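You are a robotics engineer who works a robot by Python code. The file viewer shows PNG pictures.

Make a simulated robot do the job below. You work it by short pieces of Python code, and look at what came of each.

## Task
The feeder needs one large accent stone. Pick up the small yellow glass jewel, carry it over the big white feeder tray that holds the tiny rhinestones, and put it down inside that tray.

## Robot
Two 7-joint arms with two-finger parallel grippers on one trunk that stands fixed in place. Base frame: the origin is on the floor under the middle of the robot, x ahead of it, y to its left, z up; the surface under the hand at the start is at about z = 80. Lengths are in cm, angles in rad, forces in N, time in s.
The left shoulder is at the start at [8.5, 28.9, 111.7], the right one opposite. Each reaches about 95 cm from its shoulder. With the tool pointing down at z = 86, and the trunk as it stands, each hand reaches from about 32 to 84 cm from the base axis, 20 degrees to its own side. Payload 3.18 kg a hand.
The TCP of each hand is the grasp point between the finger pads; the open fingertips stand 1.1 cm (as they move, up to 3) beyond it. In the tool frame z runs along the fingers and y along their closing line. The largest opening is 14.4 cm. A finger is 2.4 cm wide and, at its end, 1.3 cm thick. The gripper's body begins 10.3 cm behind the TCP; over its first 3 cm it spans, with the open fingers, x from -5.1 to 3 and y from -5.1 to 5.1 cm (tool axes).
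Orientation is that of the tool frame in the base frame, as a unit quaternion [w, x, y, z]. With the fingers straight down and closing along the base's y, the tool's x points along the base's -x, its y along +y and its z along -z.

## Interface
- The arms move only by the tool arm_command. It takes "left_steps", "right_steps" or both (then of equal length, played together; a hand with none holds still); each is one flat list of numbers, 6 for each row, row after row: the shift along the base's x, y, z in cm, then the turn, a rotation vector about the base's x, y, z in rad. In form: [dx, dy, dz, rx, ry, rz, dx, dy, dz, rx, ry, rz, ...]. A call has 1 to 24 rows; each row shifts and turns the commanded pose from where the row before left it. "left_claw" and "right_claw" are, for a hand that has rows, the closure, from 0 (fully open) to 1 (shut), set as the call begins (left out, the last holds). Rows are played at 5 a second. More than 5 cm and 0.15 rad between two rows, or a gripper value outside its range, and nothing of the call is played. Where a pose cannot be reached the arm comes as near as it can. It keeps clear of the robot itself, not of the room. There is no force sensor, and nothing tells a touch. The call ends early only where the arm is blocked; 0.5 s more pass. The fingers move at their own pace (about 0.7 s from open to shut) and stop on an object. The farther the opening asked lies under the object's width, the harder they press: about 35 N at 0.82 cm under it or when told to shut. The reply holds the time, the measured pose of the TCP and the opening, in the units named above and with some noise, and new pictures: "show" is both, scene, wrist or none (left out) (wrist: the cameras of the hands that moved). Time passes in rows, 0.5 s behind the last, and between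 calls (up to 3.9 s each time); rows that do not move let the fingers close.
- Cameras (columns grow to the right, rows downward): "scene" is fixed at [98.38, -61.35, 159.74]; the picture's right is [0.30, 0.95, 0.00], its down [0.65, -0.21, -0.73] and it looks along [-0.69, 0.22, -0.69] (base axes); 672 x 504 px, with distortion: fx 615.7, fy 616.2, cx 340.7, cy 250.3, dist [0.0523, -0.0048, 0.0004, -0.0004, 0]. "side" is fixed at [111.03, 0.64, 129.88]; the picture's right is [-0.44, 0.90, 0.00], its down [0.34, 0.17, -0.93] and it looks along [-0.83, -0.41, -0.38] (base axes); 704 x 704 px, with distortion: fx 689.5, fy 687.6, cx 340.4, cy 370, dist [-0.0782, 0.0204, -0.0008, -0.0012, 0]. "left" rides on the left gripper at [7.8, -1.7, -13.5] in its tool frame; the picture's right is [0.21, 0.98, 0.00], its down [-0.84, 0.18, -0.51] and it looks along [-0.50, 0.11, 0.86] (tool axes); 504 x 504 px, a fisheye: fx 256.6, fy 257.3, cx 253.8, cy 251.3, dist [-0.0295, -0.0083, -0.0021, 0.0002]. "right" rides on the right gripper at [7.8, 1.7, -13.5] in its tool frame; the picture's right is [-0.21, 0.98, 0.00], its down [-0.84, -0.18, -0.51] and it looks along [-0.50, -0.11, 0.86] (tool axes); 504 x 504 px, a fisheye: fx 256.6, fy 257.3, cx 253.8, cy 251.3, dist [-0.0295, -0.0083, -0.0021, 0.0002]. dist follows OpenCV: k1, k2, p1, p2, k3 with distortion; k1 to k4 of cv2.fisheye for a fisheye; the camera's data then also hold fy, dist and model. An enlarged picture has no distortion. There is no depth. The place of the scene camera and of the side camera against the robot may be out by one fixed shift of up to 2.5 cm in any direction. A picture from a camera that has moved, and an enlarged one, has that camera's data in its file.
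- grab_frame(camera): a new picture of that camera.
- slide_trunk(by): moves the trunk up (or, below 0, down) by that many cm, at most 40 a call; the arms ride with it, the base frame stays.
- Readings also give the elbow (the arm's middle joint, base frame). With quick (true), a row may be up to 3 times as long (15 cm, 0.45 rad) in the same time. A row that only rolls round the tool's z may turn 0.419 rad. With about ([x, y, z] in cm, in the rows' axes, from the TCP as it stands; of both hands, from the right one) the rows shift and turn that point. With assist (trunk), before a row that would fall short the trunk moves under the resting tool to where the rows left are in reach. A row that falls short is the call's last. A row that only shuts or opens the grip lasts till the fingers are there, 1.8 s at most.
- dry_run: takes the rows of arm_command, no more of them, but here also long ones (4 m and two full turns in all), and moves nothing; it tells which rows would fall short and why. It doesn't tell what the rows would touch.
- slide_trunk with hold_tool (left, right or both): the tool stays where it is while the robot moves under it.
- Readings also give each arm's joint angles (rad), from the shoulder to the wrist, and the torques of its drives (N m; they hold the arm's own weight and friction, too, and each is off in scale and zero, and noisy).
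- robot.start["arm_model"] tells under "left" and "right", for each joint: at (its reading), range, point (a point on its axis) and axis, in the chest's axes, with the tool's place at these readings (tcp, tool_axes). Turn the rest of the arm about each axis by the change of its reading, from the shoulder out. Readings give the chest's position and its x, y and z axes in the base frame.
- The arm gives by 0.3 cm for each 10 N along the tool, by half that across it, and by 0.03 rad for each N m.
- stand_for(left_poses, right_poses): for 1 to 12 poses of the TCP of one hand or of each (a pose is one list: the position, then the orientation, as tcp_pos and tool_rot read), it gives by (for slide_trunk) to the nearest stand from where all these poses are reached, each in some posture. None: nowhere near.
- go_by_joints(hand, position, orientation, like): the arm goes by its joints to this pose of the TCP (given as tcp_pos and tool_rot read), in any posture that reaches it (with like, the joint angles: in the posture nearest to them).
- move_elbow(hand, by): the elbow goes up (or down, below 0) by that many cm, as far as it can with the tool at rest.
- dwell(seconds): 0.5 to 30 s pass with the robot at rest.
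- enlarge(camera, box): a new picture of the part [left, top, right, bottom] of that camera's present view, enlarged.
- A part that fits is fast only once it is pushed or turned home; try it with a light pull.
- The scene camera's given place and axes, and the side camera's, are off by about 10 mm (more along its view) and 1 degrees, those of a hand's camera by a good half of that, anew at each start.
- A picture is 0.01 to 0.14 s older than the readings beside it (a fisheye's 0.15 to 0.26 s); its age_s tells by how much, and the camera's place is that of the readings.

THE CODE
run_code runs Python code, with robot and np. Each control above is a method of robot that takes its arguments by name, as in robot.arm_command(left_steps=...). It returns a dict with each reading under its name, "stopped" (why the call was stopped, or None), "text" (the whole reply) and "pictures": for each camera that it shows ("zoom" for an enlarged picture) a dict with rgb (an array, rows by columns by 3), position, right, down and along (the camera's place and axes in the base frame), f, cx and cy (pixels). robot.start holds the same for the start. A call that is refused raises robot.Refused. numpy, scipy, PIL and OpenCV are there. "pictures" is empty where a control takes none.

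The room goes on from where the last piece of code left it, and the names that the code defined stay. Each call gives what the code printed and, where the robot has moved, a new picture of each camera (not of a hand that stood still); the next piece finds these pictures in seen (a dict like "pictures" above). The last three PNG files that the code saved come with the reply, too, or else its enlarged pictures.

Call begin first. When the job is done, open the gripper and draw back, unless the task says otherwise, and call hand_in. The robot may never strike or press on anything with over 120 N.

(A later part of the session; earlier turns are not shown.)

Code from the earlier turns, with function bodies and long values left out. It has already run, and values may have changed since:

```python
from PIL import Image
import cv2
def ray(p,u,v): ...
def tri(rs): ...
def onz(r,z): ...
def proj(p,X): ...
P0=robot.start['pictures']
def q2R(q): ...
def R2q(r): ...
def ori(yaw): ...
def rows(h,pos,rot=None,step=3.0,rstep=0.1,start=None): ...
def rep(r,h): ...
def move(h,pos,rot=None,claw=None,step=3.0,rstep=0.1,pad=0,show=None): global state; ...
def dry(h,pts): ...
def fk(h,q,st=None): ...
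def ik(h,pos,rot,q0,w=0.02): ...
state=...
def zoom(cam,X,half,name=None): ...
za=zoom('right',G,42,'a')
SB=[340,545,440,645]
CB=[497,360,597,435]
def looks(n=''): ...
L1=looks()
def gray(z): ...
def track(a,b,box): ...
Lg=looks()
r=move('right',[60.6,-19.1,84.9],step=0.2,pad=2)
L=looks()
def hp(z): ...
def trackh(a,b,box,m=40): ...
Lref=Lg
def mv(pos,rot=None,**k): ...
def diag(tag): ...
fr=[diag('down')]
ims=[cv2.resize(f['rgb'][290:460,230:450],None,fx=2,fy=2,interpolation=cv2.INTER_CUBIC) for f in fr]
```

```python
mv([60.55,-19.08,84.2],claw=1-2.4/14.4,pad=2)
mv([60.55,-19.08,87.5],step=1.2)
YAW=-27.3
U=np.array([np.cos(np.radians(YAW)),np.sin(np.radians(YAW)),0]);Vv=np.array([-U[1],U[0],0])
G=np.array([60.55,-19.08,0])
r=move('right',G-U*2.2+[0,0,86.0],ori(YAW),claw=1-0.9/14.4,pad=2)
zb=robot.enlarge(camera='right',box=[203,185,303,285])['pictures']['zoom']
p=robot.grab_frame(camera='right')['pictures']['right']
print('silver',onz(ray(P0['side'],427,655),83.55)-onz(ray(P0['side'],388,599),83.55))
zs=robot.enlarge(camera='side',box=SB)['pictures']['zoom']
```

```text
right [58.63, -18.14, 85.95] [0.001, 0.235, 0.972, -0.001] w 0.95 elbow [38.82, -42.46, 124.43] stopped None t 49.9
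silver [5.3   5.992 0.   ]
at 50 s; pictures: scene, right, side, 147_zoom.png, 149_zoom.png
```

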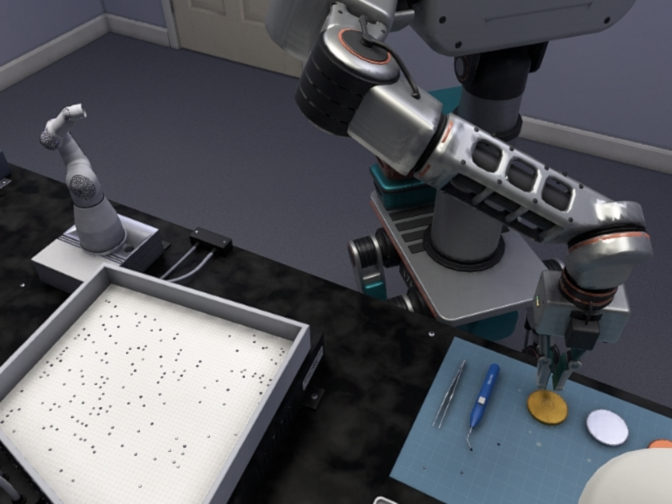

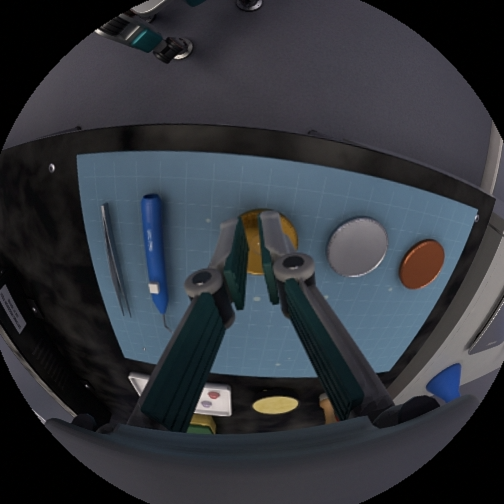

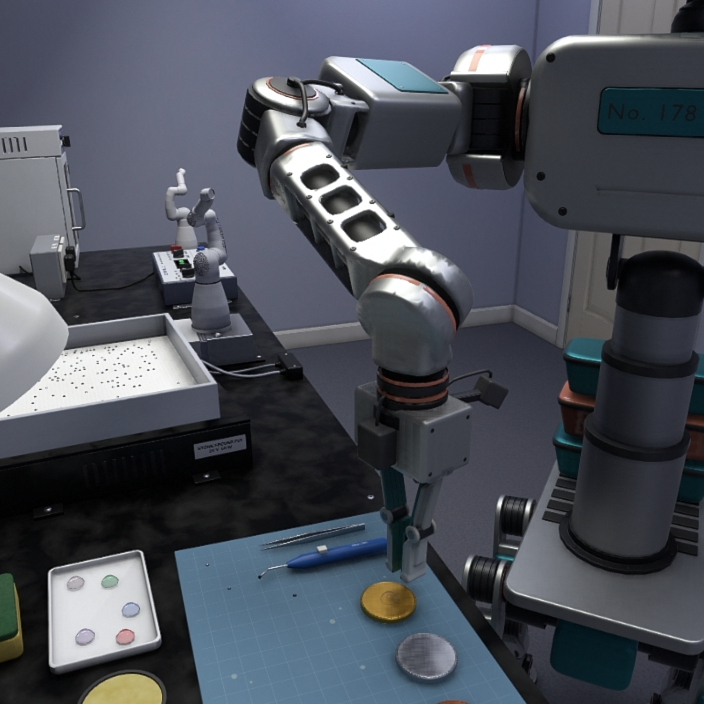

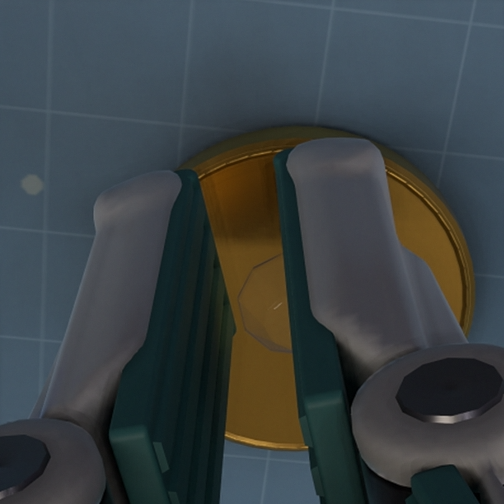

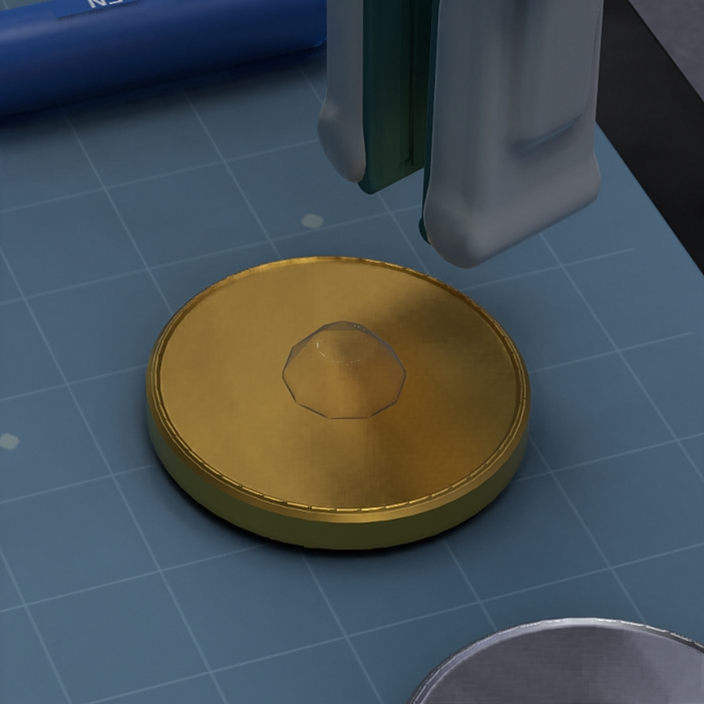

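```python
from scipy.ndimage import map_coordinates
from scipy.optimize import minimize
from PIL import ImageDraw
def samp(H,z,X):
    uv=proj(z,X);return map_coordinates(H,[uv[:,1],uv[:,0]],order=1,mode='nearest')
def circ(c,r,zp,n=240):
    a=np.linspace(0,2*np.pi,n,endpoint=False);return np.c_[c[0]+r*np.cos(a),c[1]+r*np.sin(a),np.full(n,zp)]
def deca(c,r,rot,zp,toward=None,lim=-0.15):
    pts=[]
    for k in range(10):
        a0=np.radians(rot+36*k);a1=a0+np.radians(36);n=np.array([np.cos((a0+a1)/2),np.sin((a0+a1)/2)])
        if toward is not None and n@toward<lim: continue
        A=np.array([np.cos(a0),np.sin(a0)]);B=np.array([np.cos(a1),np.sin(a1)])
        for s in np.linspace(0.08,0.92,10): pts.append(np.r_[c[:2]+r*(A*(1-s)+B*s),zp])
    return np.array(pts)
def fit(z,zp,c0,g0,r0=2.56,rg=0.88,span=0.3,name=None):
    H=np.clip(hp(z),-12,6);Hs=cv2.GaussianBlur(H,(0,0),0.7)
    best=min(((samp(Hs,z,circ(np.array(c0[:2])+[dx,dy],r,zp,120)).mean(),c0[0]+dx,c0[1]+dy,r) for dx in np.arange(-.15,.16,.03) for dy in np.arange(-.15,.16,.03) for r in r0+np.arange(-.06,.061,.02)))
    s=minimize(lambda x:samp(H,z,circ(x[:2],x[2],zp)).mean(),best[1:],method='Nelder-Mead',options=dict(initial_simplex=np.array(best[1:])+np.vstack([np.zeros(3),np.eye(3)*0.01])))
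    c,r=s.x[:2],s.x[2];sc=r/2.56
    tw=(z['position']-np.r_[c,zp])[:2];tw/=np.linalg.norm(tw)
    Hg=np.clip(hp(z),-3,2);Hgs=cv2.GaussianBlur(Hg,(0,0),0.8)
    best=min(((samp(Hgs,z,deca(np.array(g0[:2])+[dx,dy],rg*sc,a,zp+0.05,tw)).mean(),g0[0]+dx,g0[1]+dy,a) for dx in np.arange(-span,span+.01,.04) for dy in np.arange(-span,span+.01,.04) for a in np.arange(-45,-9,6)))
    s2=minimize(lambda x:samp(Hg,z,deca(x[:2],rg*sc,x[2],zp+0.05,tw)).mean(),best[1:],method='Nelder-Mead',options=dict(initial_simplex=np.array(best[1:])+np.vstack([np.zeros(3),np.diag([.02,.02,2])])))
    g=s2.x[:2];d=(g-c)/sc
    print('disc',c,round(r,3),round(s.fun,1),'gem',g,'rot',round(s2.x[2],1),round(s2.fun,2),'along',round(d@U[:2],3),'across',round(d@Vv[:2],3))
    if name:
        im=Image.fromarray(z['rgb']).resize((z['rgb'].shape[1]*2,z['rgb'].shape[0]*2),Image.BICUBIC);dr=ImageDraw.Draw(im)
        for X,col in((circ(c,r,zp,60),'red'),(deca(g,rg*sc,s2.x[2],zp+0.05)[::3],'cyan')):
            for u,v in proj(z,X)*2+0.5: dr.ellipse([u-1,v-1,u+1,v+1],fill=col)
        im.save(name+'.png')
    return c,g,s2.x[2],sc
ZS=83.55
c0=onz(ray(zs,338,381),ZS);g0=onz(ray(zs,344,374),ZS)
cs,gs,rot,sc=fit(zs,ZS,c0,g0,name='f')
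```

```text
disc [ 60.887 -18.996] 2.613 -5.0 gem [ 60.861 -18.877] rot -26.1 -2.84 along -0.076 across 0.092
at 50 s; pictures: f.png
```

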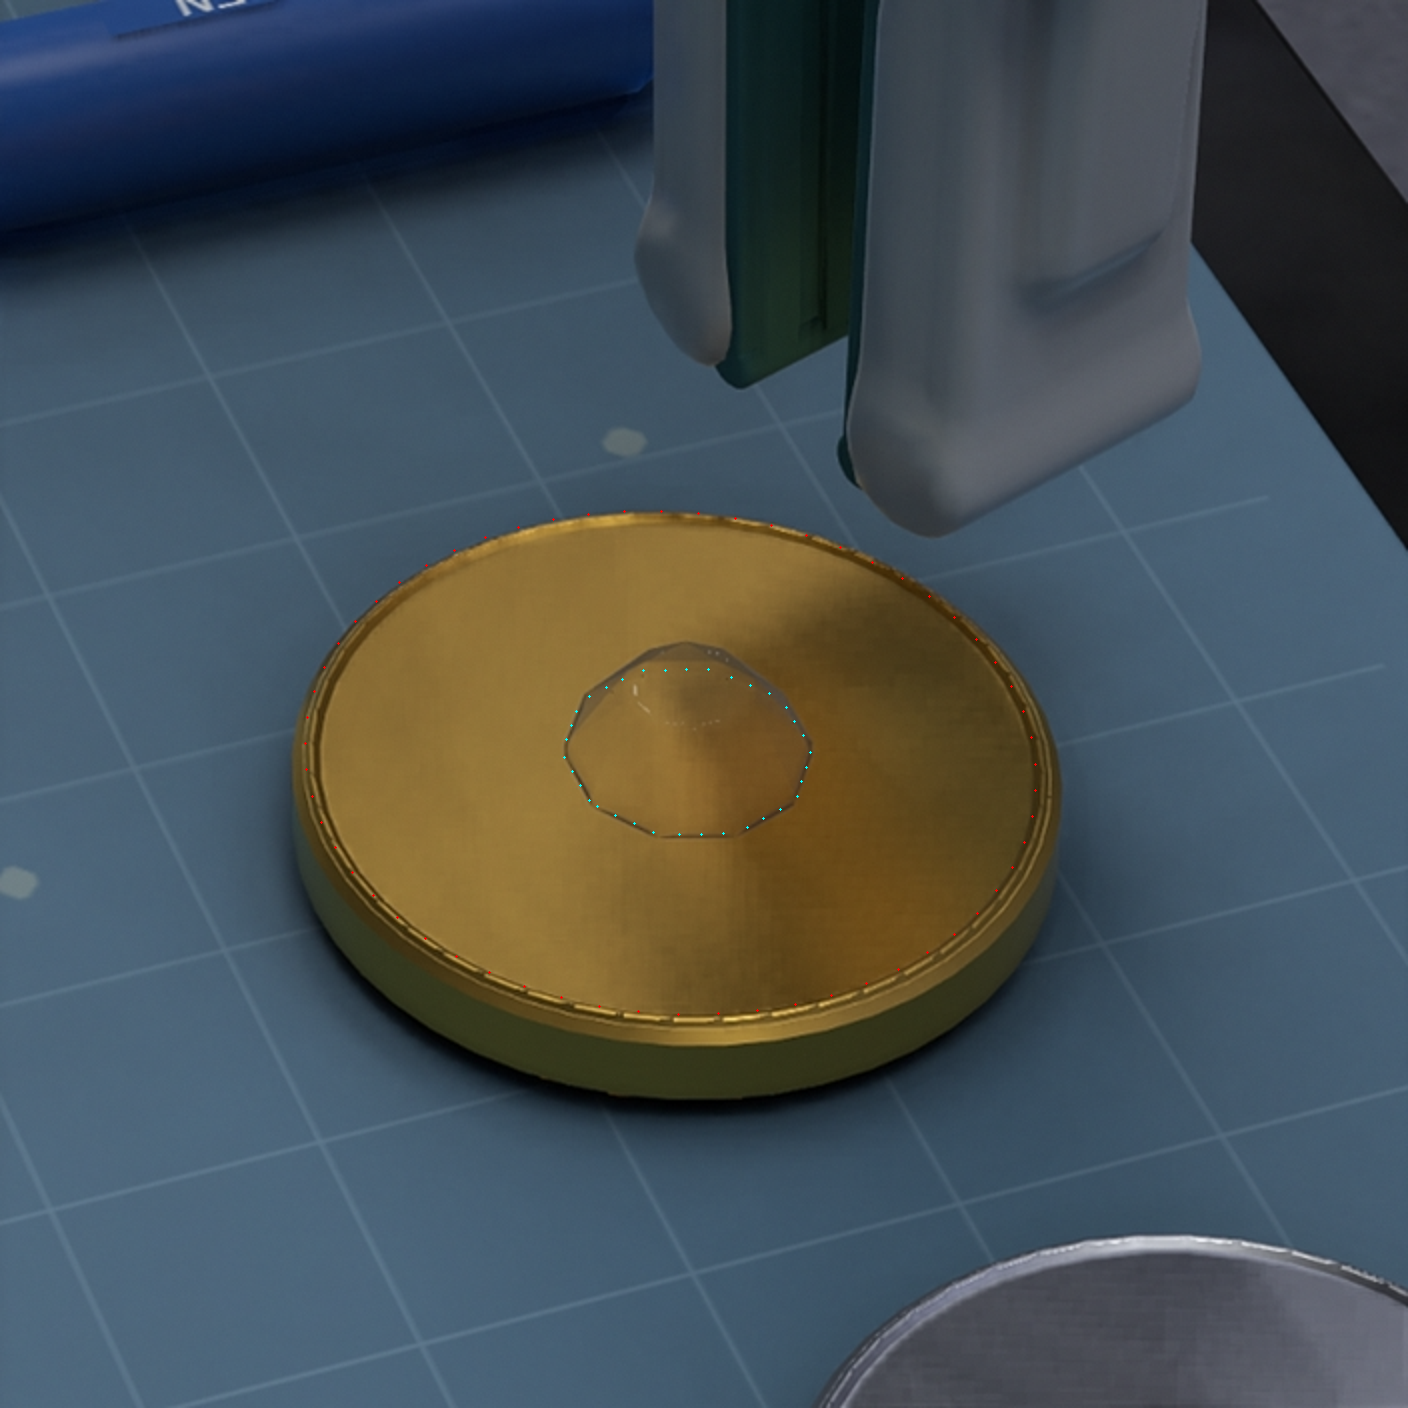

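```python
_=fit(za,81.2,[60.56,-19.1],[60.56,-19.1],r0=2.75,span=0.1)
def fitgem(z,zp,g0,rg=0.885,span=0.32,name=None):
    tw=(z['position']-np.r_[g0[:2],zp])[:2];tw/=np.linalg.norm(tw)
    Hg=np.clip(hp(z),-3,2);Hgs=cv2.GaussianBlur(Hg,(0,0),0.8)
    best=min(((samp(Hgs,z,deca(np.array(g0[:2])+[dx,dy],rg,a,zp+0.05,tw,-0.5)).mean(),g0[0]+dx,g0[1]+dy,a) for dx in np.arange(-span,span+.01,.04) for dy in np.arange(-span,span+.01,.04) for a in np.arange(-45,-9,6)))
    s2=minimize(lambda x:samp(Hg,z,deca(x[:2],rg,x[2],zp+0.05,tw,-0.5)).mean(),best[1:],method='Nelder-Mead',options=dict(initial_simplex=np.array(best[1:])+np.vstack([np.zeros(3),np.diag([.02,.02,2])])))
    if name:
        im=Image.fromarray(z['rgb']).resize((z['rgb'].shape[1]*2,z['rgb'].shape[0]*2),Image.BICUBIC);dr=ImageDraw.Draw(im)
        for u,v in proj(z,deca(s2.x[:2],rg,s2.x[2],zp+0.05)[::5])*2+0.5: dr.ellipse([u-1,v-1,u+1,v+1],fill='cyan')
        u,v=proj(z,np.r_[s2.x[:2],zp])[0]*2
        im.crop((int(u-400),int(v-350),int(u+400),int(v+350))).save(name+'.png')
    return s2.x[:2],s2.x[2],s2.fun
C0,a0,f0=fitgem(L1[0],ZS,gs);print('initial gem',C0,a0,f0)
def meas(guess,name='f',span=0.32):
    s=robot.enlarge(camera='side',box=SB)['pictures']['zoom']
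    g,a,f=fitgem(s,ZS,C0+U[:2]*guess[0]+Vv[:2]*guess[1],name=name,span=span);d=g-C0
    print('along %.3f across %.3f rot %.1f score %.2f'%(d@U[:2],d@Vv[:2],a,f),'disc px',trackh(L1[0],s,(400,470,500,545),30),'tcp',state['right_tcp_pos'],'tq',state['right_joint torques'][0])
    return s
G=np.array([60.57,-19.06,0])
mv(G-U*2.3+[0,0,84.5],step=0.6);mv(G-U*2.3+[0,0,84.05],step=0.3,pad=1)
meas((-0.1,0.1))
mv(G-U*0.6+[0,0,84.05],step=0.15,pad=1)
s=meas((1.25,0.05),span=0.4)
Image.fromarray(robot.enlarge(camera='scene',box=CB)['pictures']['zoom']['rgb']).save('c.png')
```

```text
disc [ 60.542 -19.107] 2.746 -11.9 gem [ 60.545 -19.107] rot -28.4 -2.99 along 0.003 across 0.002
initial gem [ 60.942 -18.929] -25.629355698110572 -2.8542397022247314
along -0.086 across 0.026 rot -25.6 score -2.27 disc px (0.1, 1.1, 0.86) tcp [58.65, -18.16, 84.04] tq 18.14
along 0.908 across -0.108 rot -27.4 score -2.27 disc px (0.1, 1.1, 0.88) tcp [60.07, -18.97, 83.99] tq 18.53
at 54 s; pictures: scene, right, side, f.png, c.png
```

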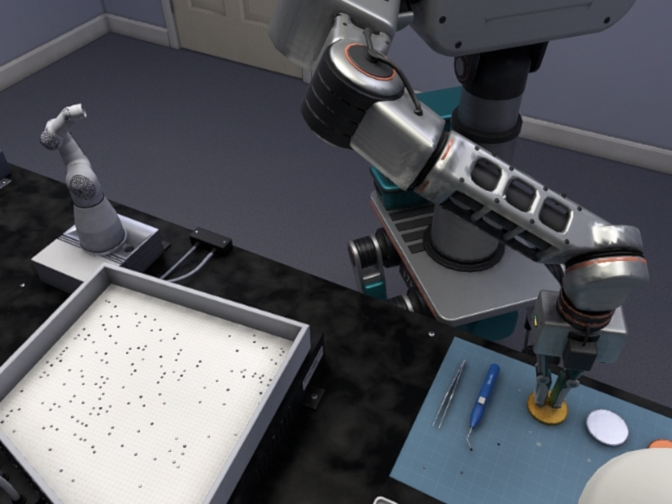

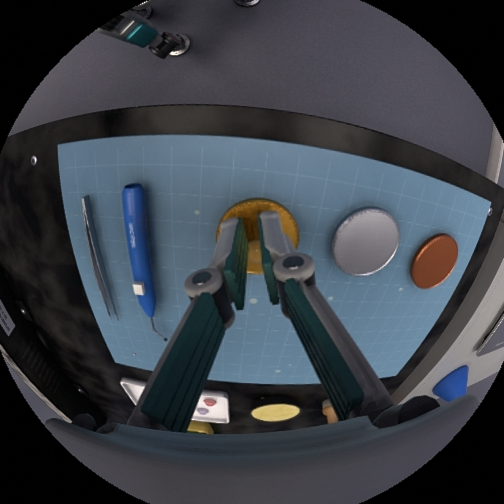

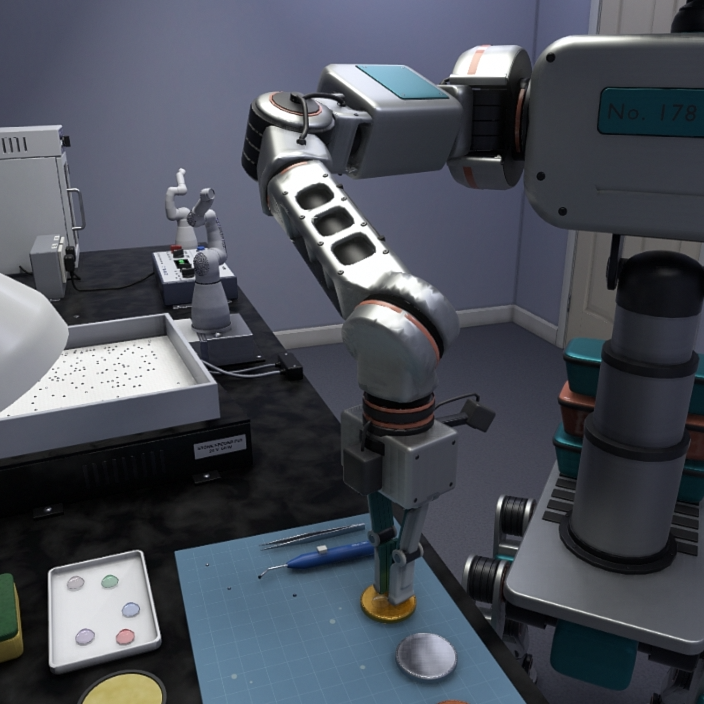

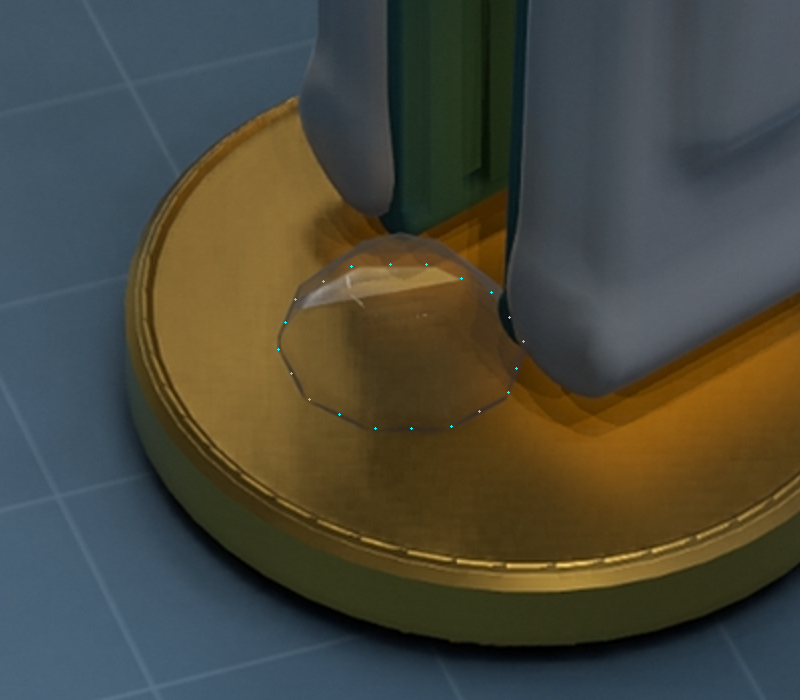

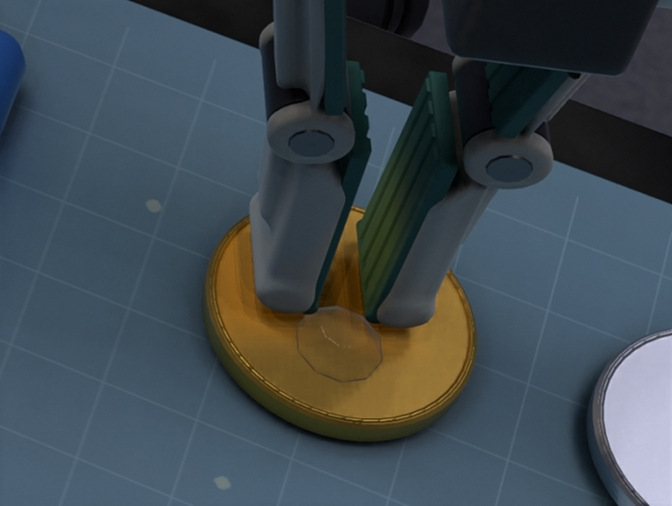

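```python
G=G+Vv*0.08
for a in (0.1,0.35,0.6):
    mv(G+U*a+[0,0,84.05],step=0.12,pad=1)
    s=meas((a+1.5,0))
Image.fromarray(robot.enlarge(camera='scene',box=CB)['pictures']['zoom']['rgb']).save('c.png')
```

```text
along 1.661 across -0.014 rot -31.5 score -2.22 disc px (0.1, 1.1, 0.87) tcp [60.69, -19.05, 83.87] tq 18.51
along 1.836 across 0.003 rot -31.4 score -1.63 disc px (0.1, 1.1, 0.87) tcp [60.93, -19.17, 83.99] tq 19.25
along 2.034 across -0.034 rot -31.7 score -2.06 disc px (0.1, 1.1, 0.86) tcp [61.02, -19.34, 84.01] tq 18.58
at 58 s; pictures: scene, right, side, f.png, c.png
```

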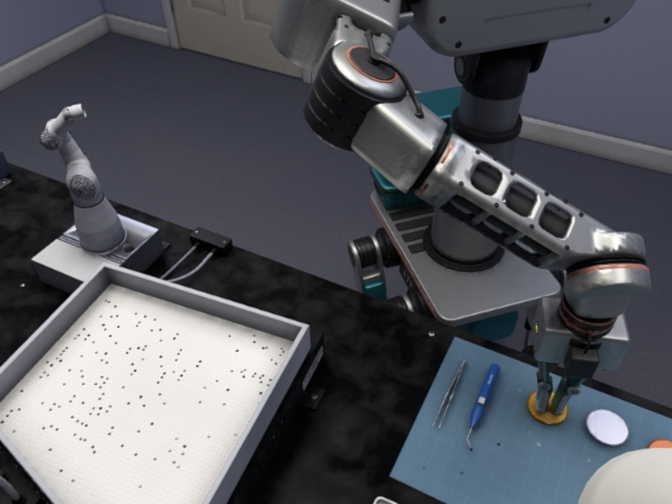

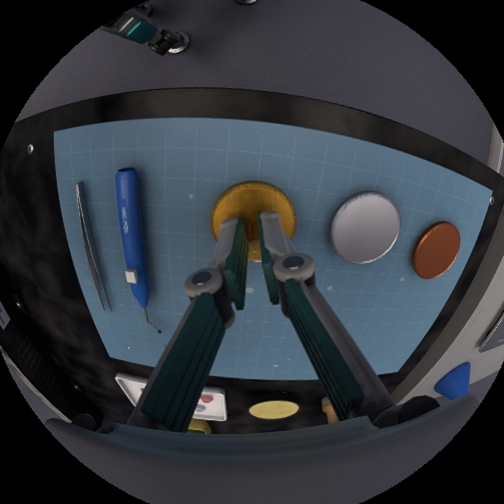

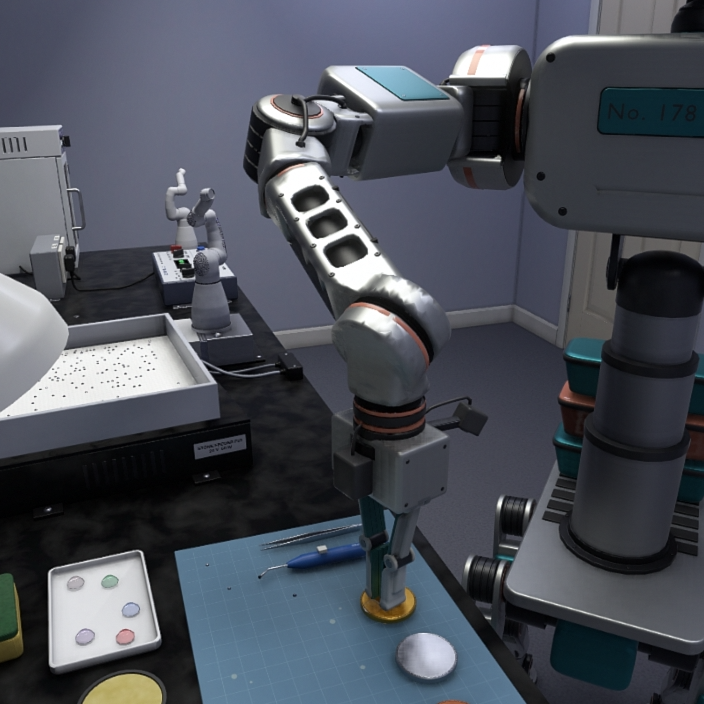

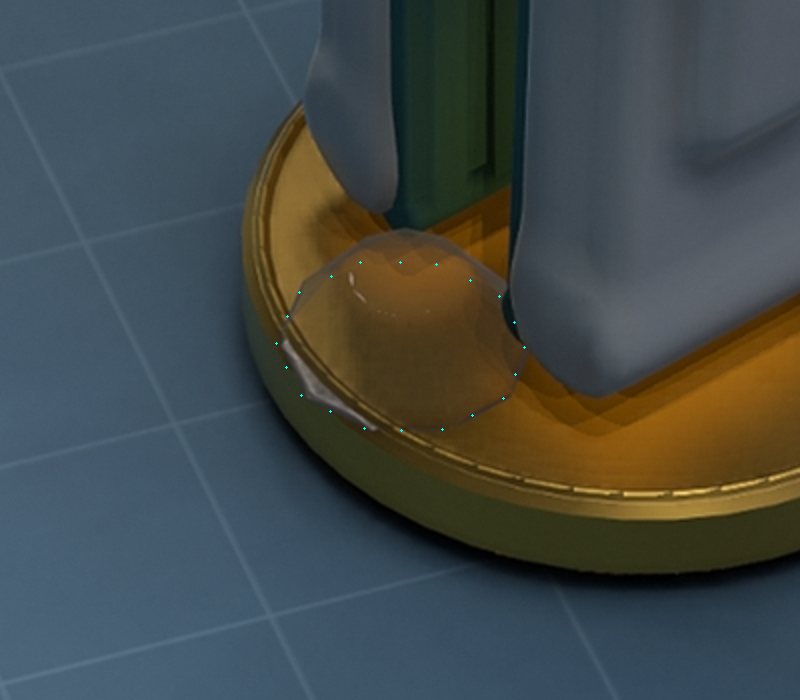

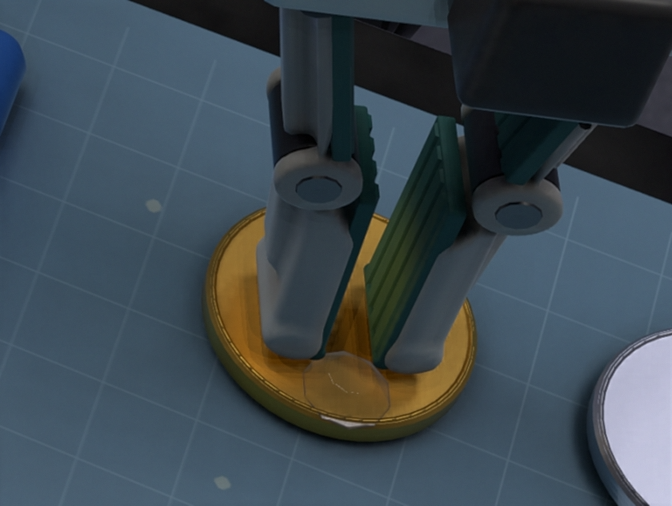

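```python
for a,b in ((0.75,-0.06),(0.87,-0.11),(0.95,-0.14)):
    mv(G+U*a+Vv*b+[0,0,84.05],step=0.06,pad=1)
    s=meas((a+1.45,b),span=0.2)
Image.fromarray(robot.enlarge(camera='scene',box=CB)['pictures']['zoom']['rgb']).save('c.png')
```

```text
along 2.255 across 0.010 rot -26.2 score -1.99 disc px (0.2, 1.1, 0.86) tcp [61.33, -19.36, 83.97] tq 18.65
along 2.343 across -0.058 rot -28.3 score -2.27 disc px (0.2, 1.1, 0.86) tcp [61.23, -19.5, 84.04] tq 18.69
along 2.455 across -0.147 rot -27.1 score -2.26 disc px (0.2, 1.1, 0.85) tcp [61.34, -19.6, 83.92] tq 18.68
at 61 s; pictures: scene, right, side, f.png, c.png
```

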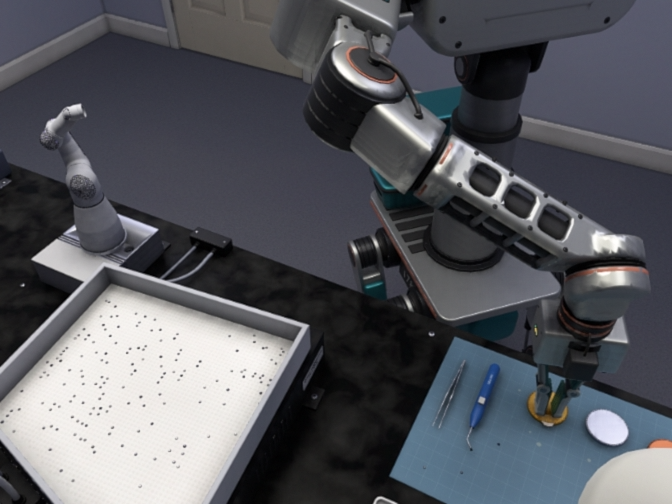

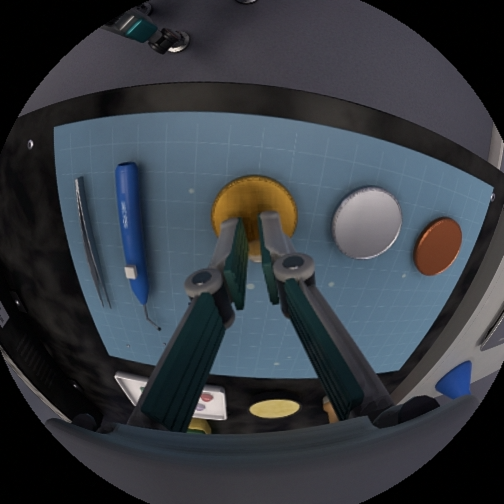

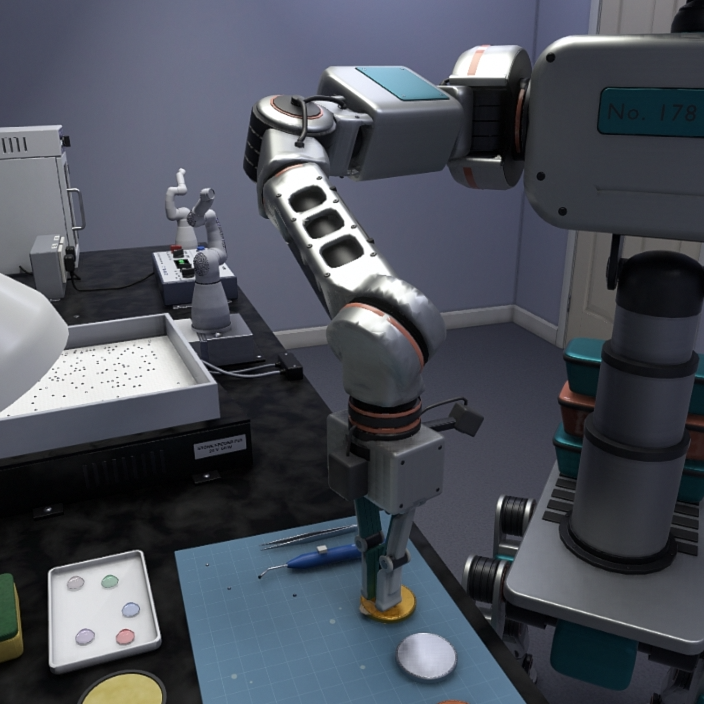

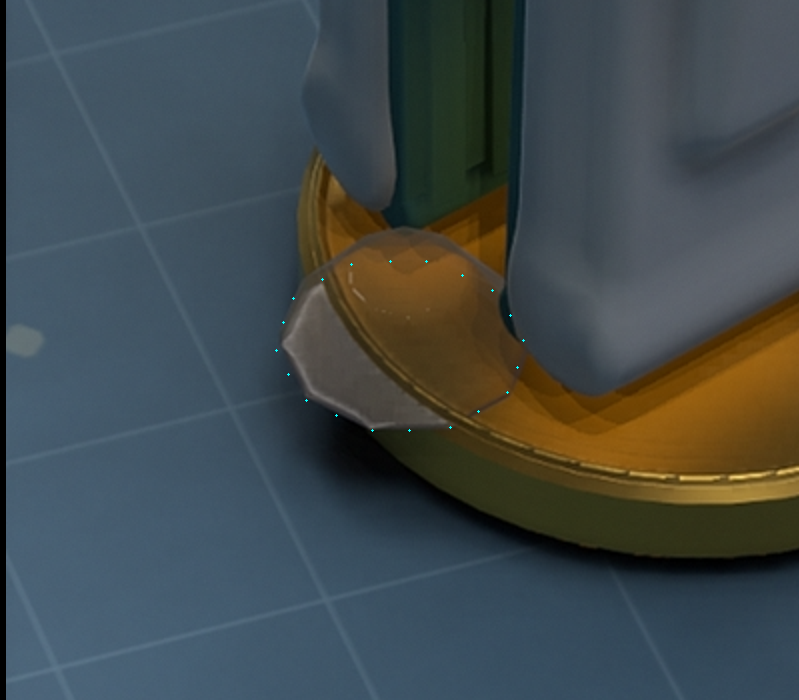

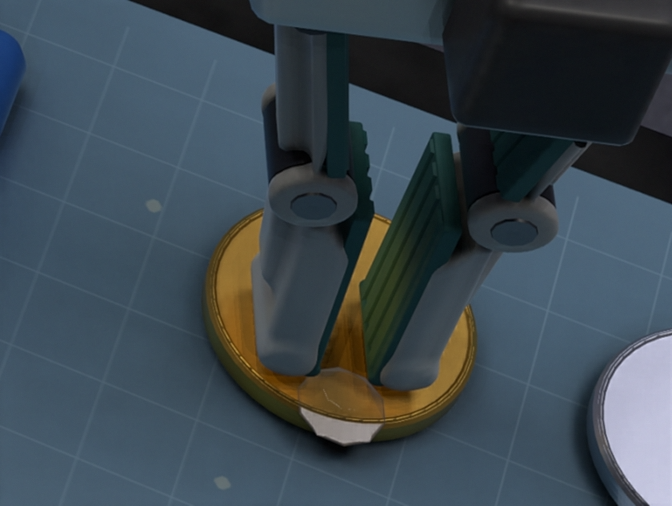

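```python
mv(G+U*0.5+Vv*-0.14+[0,0,84.15],step=0.15)
mv(G+U*0.5+Vv*-0.14+[0,0,87],step=1.0)
mv(G+U*4.2+Vv*-0.2+[0,0,87],claw=1-4.0/14.4,step=1.5,pad=2)
zb=robot.enlarge(camera='right',box=[203,135,303,235])['pictures']['zoom'];Image.fromarray(zb['rgb']).resize((1008,1008),Image.BICUBIC).save('w.png')
a=robot.enlarge(camera='right',box=[110,290,370,430])['pictures']['zoom'];Image.fromarray(a['rgb']).resize((a['rgb'].shape[1]*2,a['rgb'].shape[0]*2),Image.BICUBIC).save('w2.png')
s=meas((2.43,-0.14),span=0.12)
```

```text
along 2.438 across -0.135 rot -26.3 score -2.23 disc px (0.2, 1.1, 0.93) tcp [64.27, -21.08, 86.98] tq 19.65
at 64 s; pictures: scene, right, side, w.png, w2.png, f.png
```

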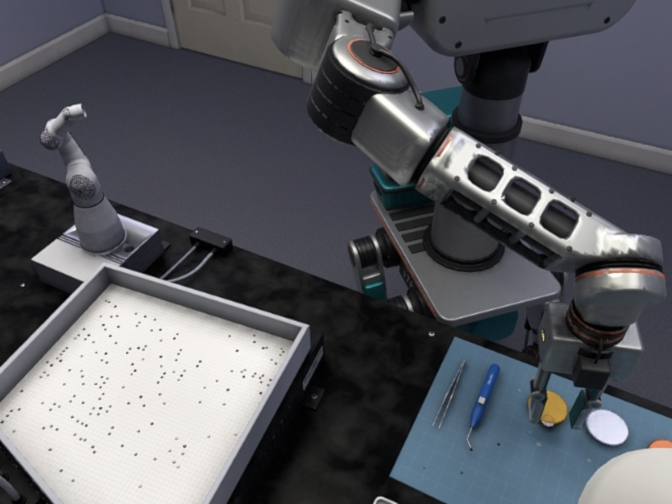

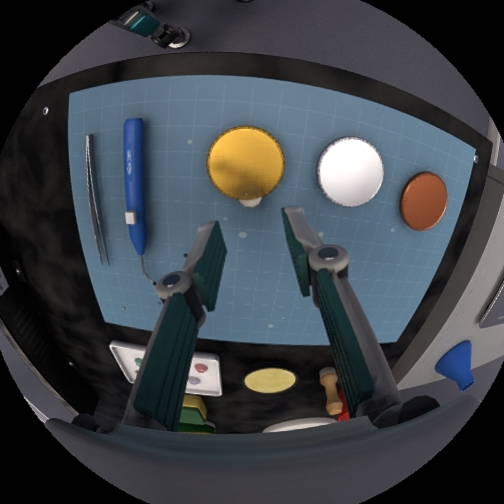

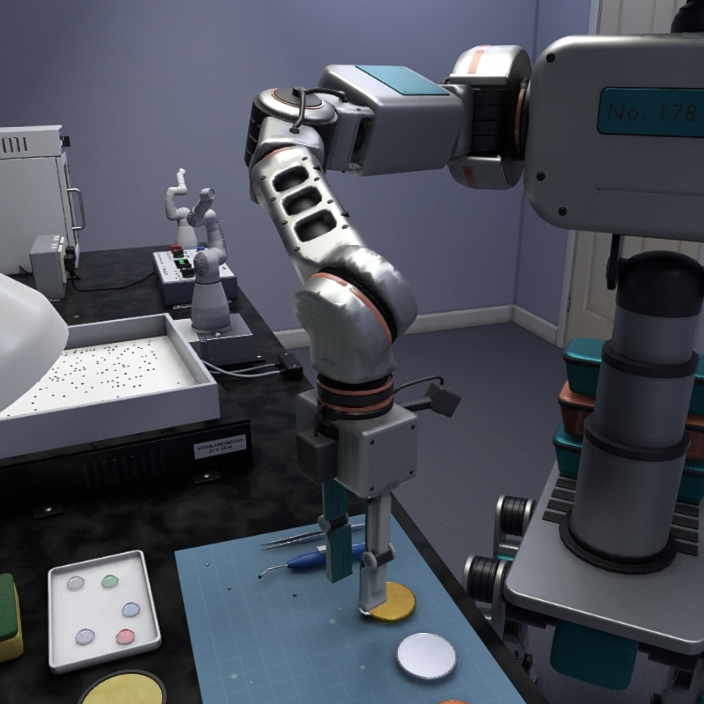

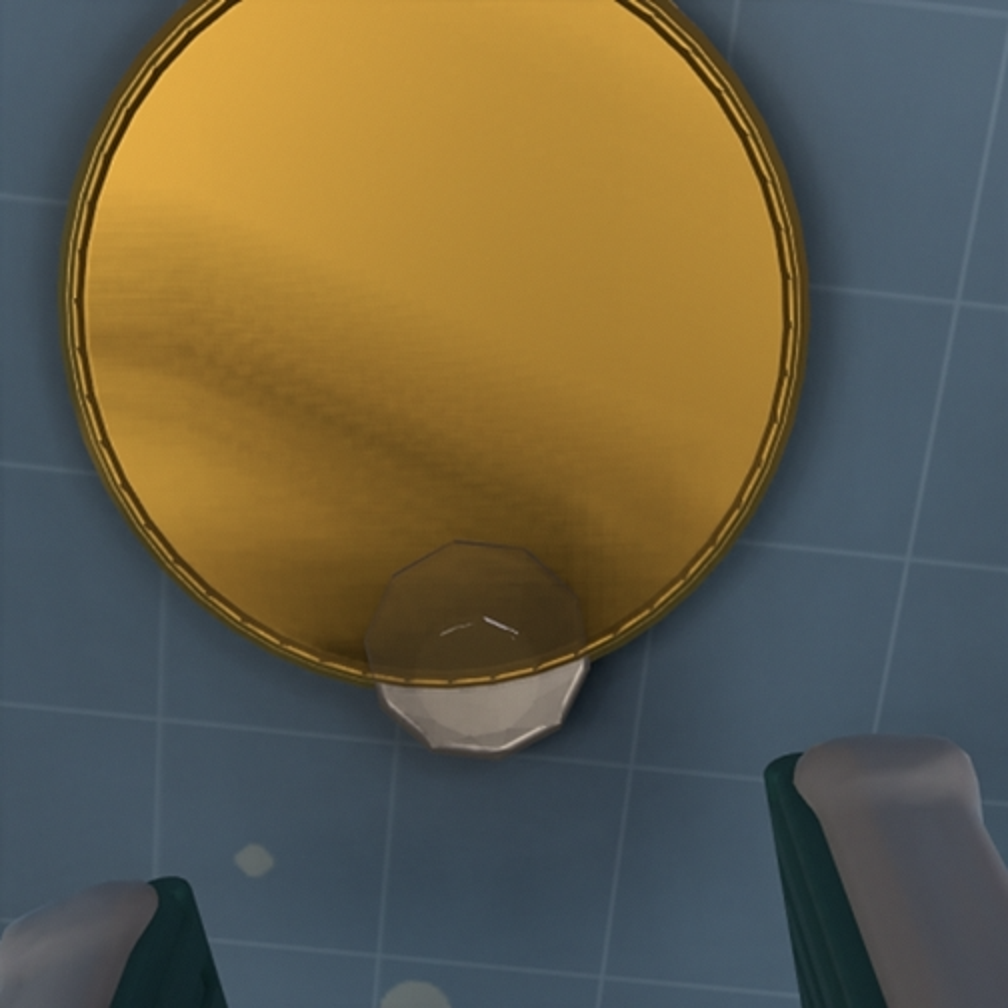

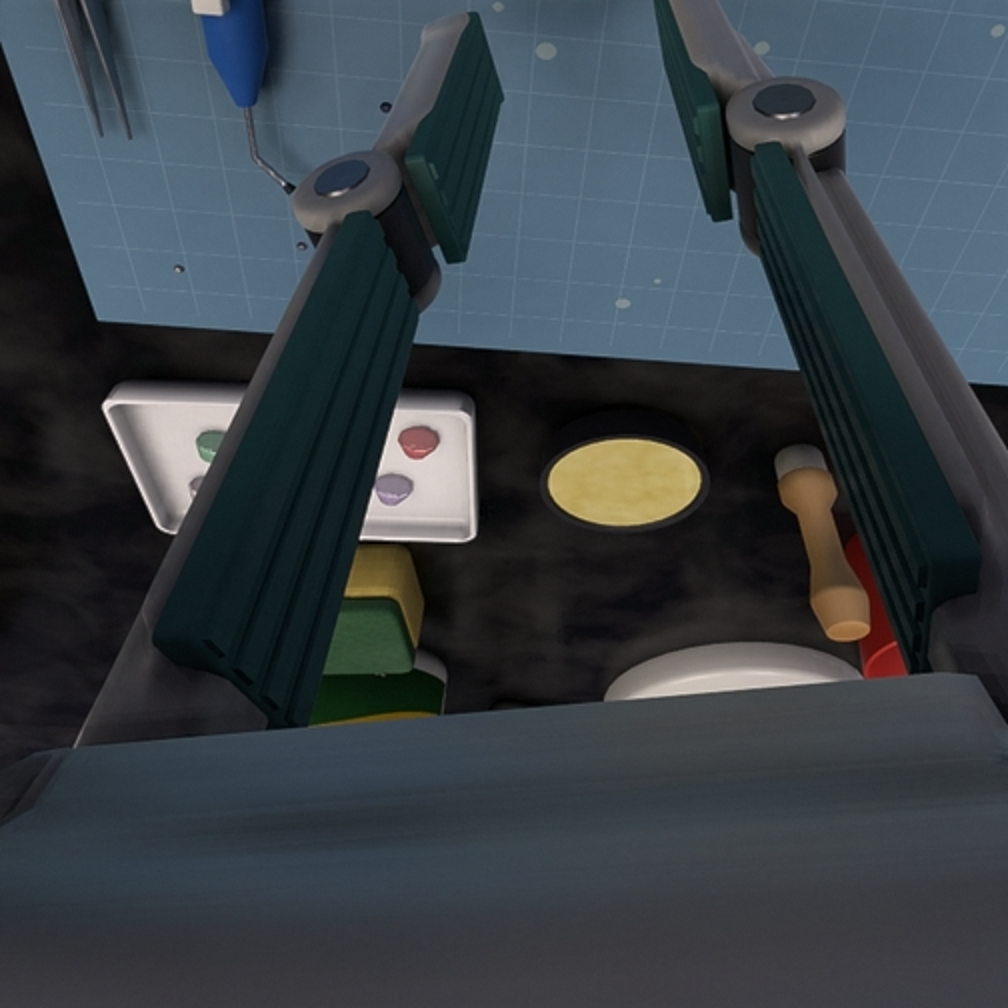

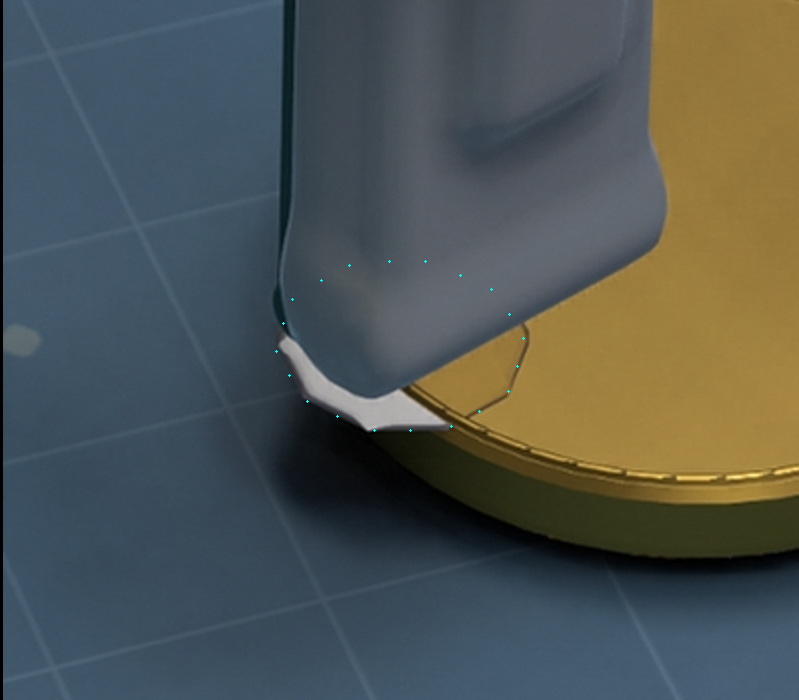

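```python
mv([64.3,-21.1,93],claw=0,step=2)
mv([66,-33,97],step=3,pad=2)
a=robot.enlarge(camera='side',box=[345,580,405,640])['pictures']['zoom']
b=robot.enlarge(camera='side',box=[55,560,145,650])['pictures']['zoom']
c=robot.enlarge(camera='scene',box=[517,392,577,437])['pictures']['zoom']
```

```text
at 67 s; pictures: scene, right, side, 183_zoom.png, 184_zoom.png, 185_zoom.png
```

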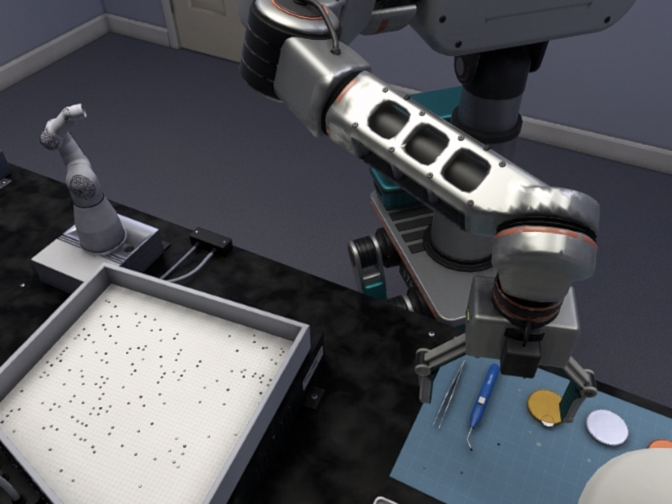

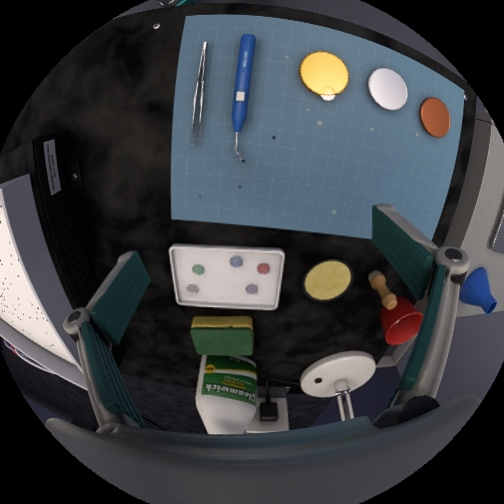

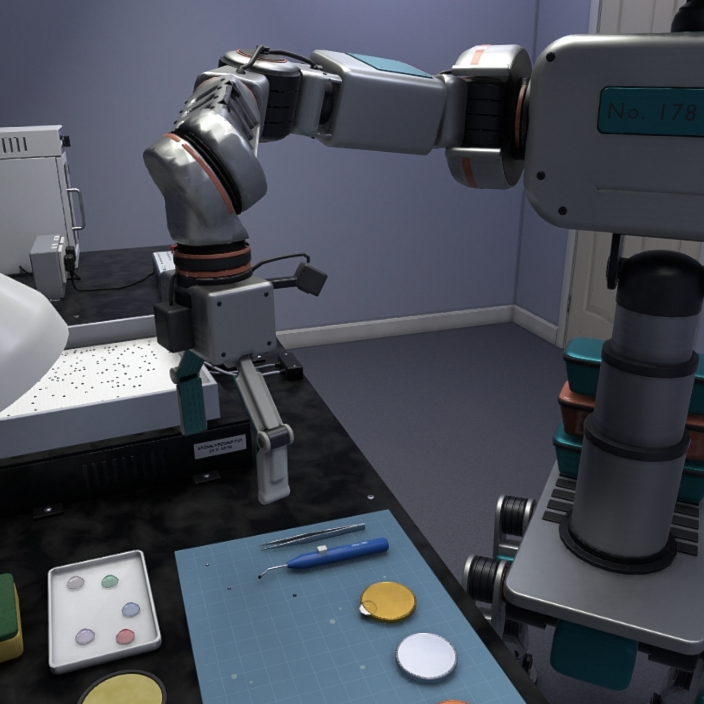

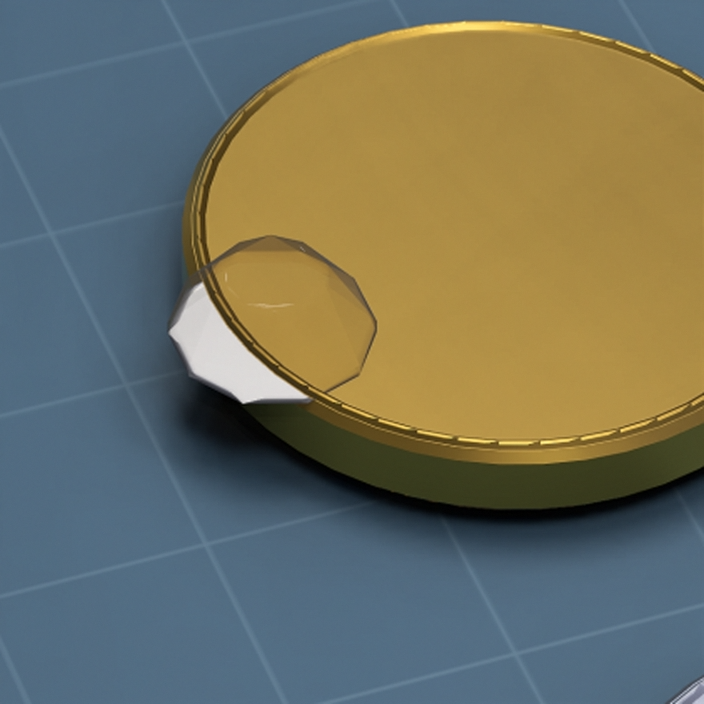

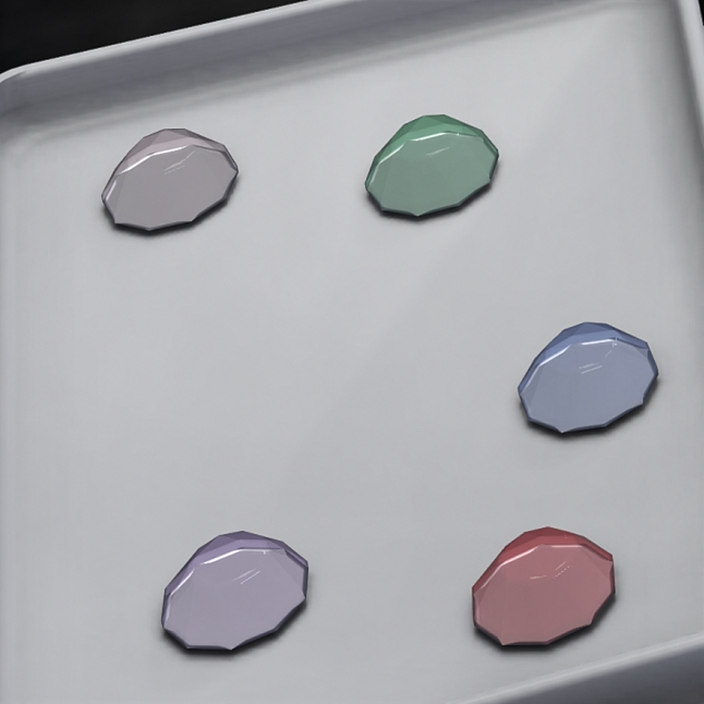

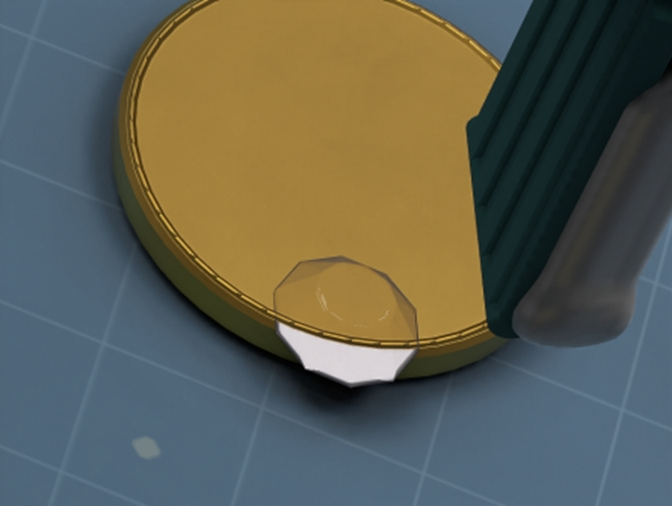

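```python
mv([56,-36,110],step=3,pad=2)
def save(cam,box,name,k=2):
    z=robot.enlarge(camera=cam,box=box)['pictures']['zoom'];a=z['rgb']
    Image.fromarray(a).resize((a.shape[1]*k,a.shape[0]*k),Image.BICUBIC).save(name+'.png');return z
save('right',[130,190,390,430],'a')
save('right',[330,100,504,380],'b')
save('right',[60,40,330,260],'c')
```

```text
at 69 s; pictures: scene, right, side, a.png, b.png, c.png
```

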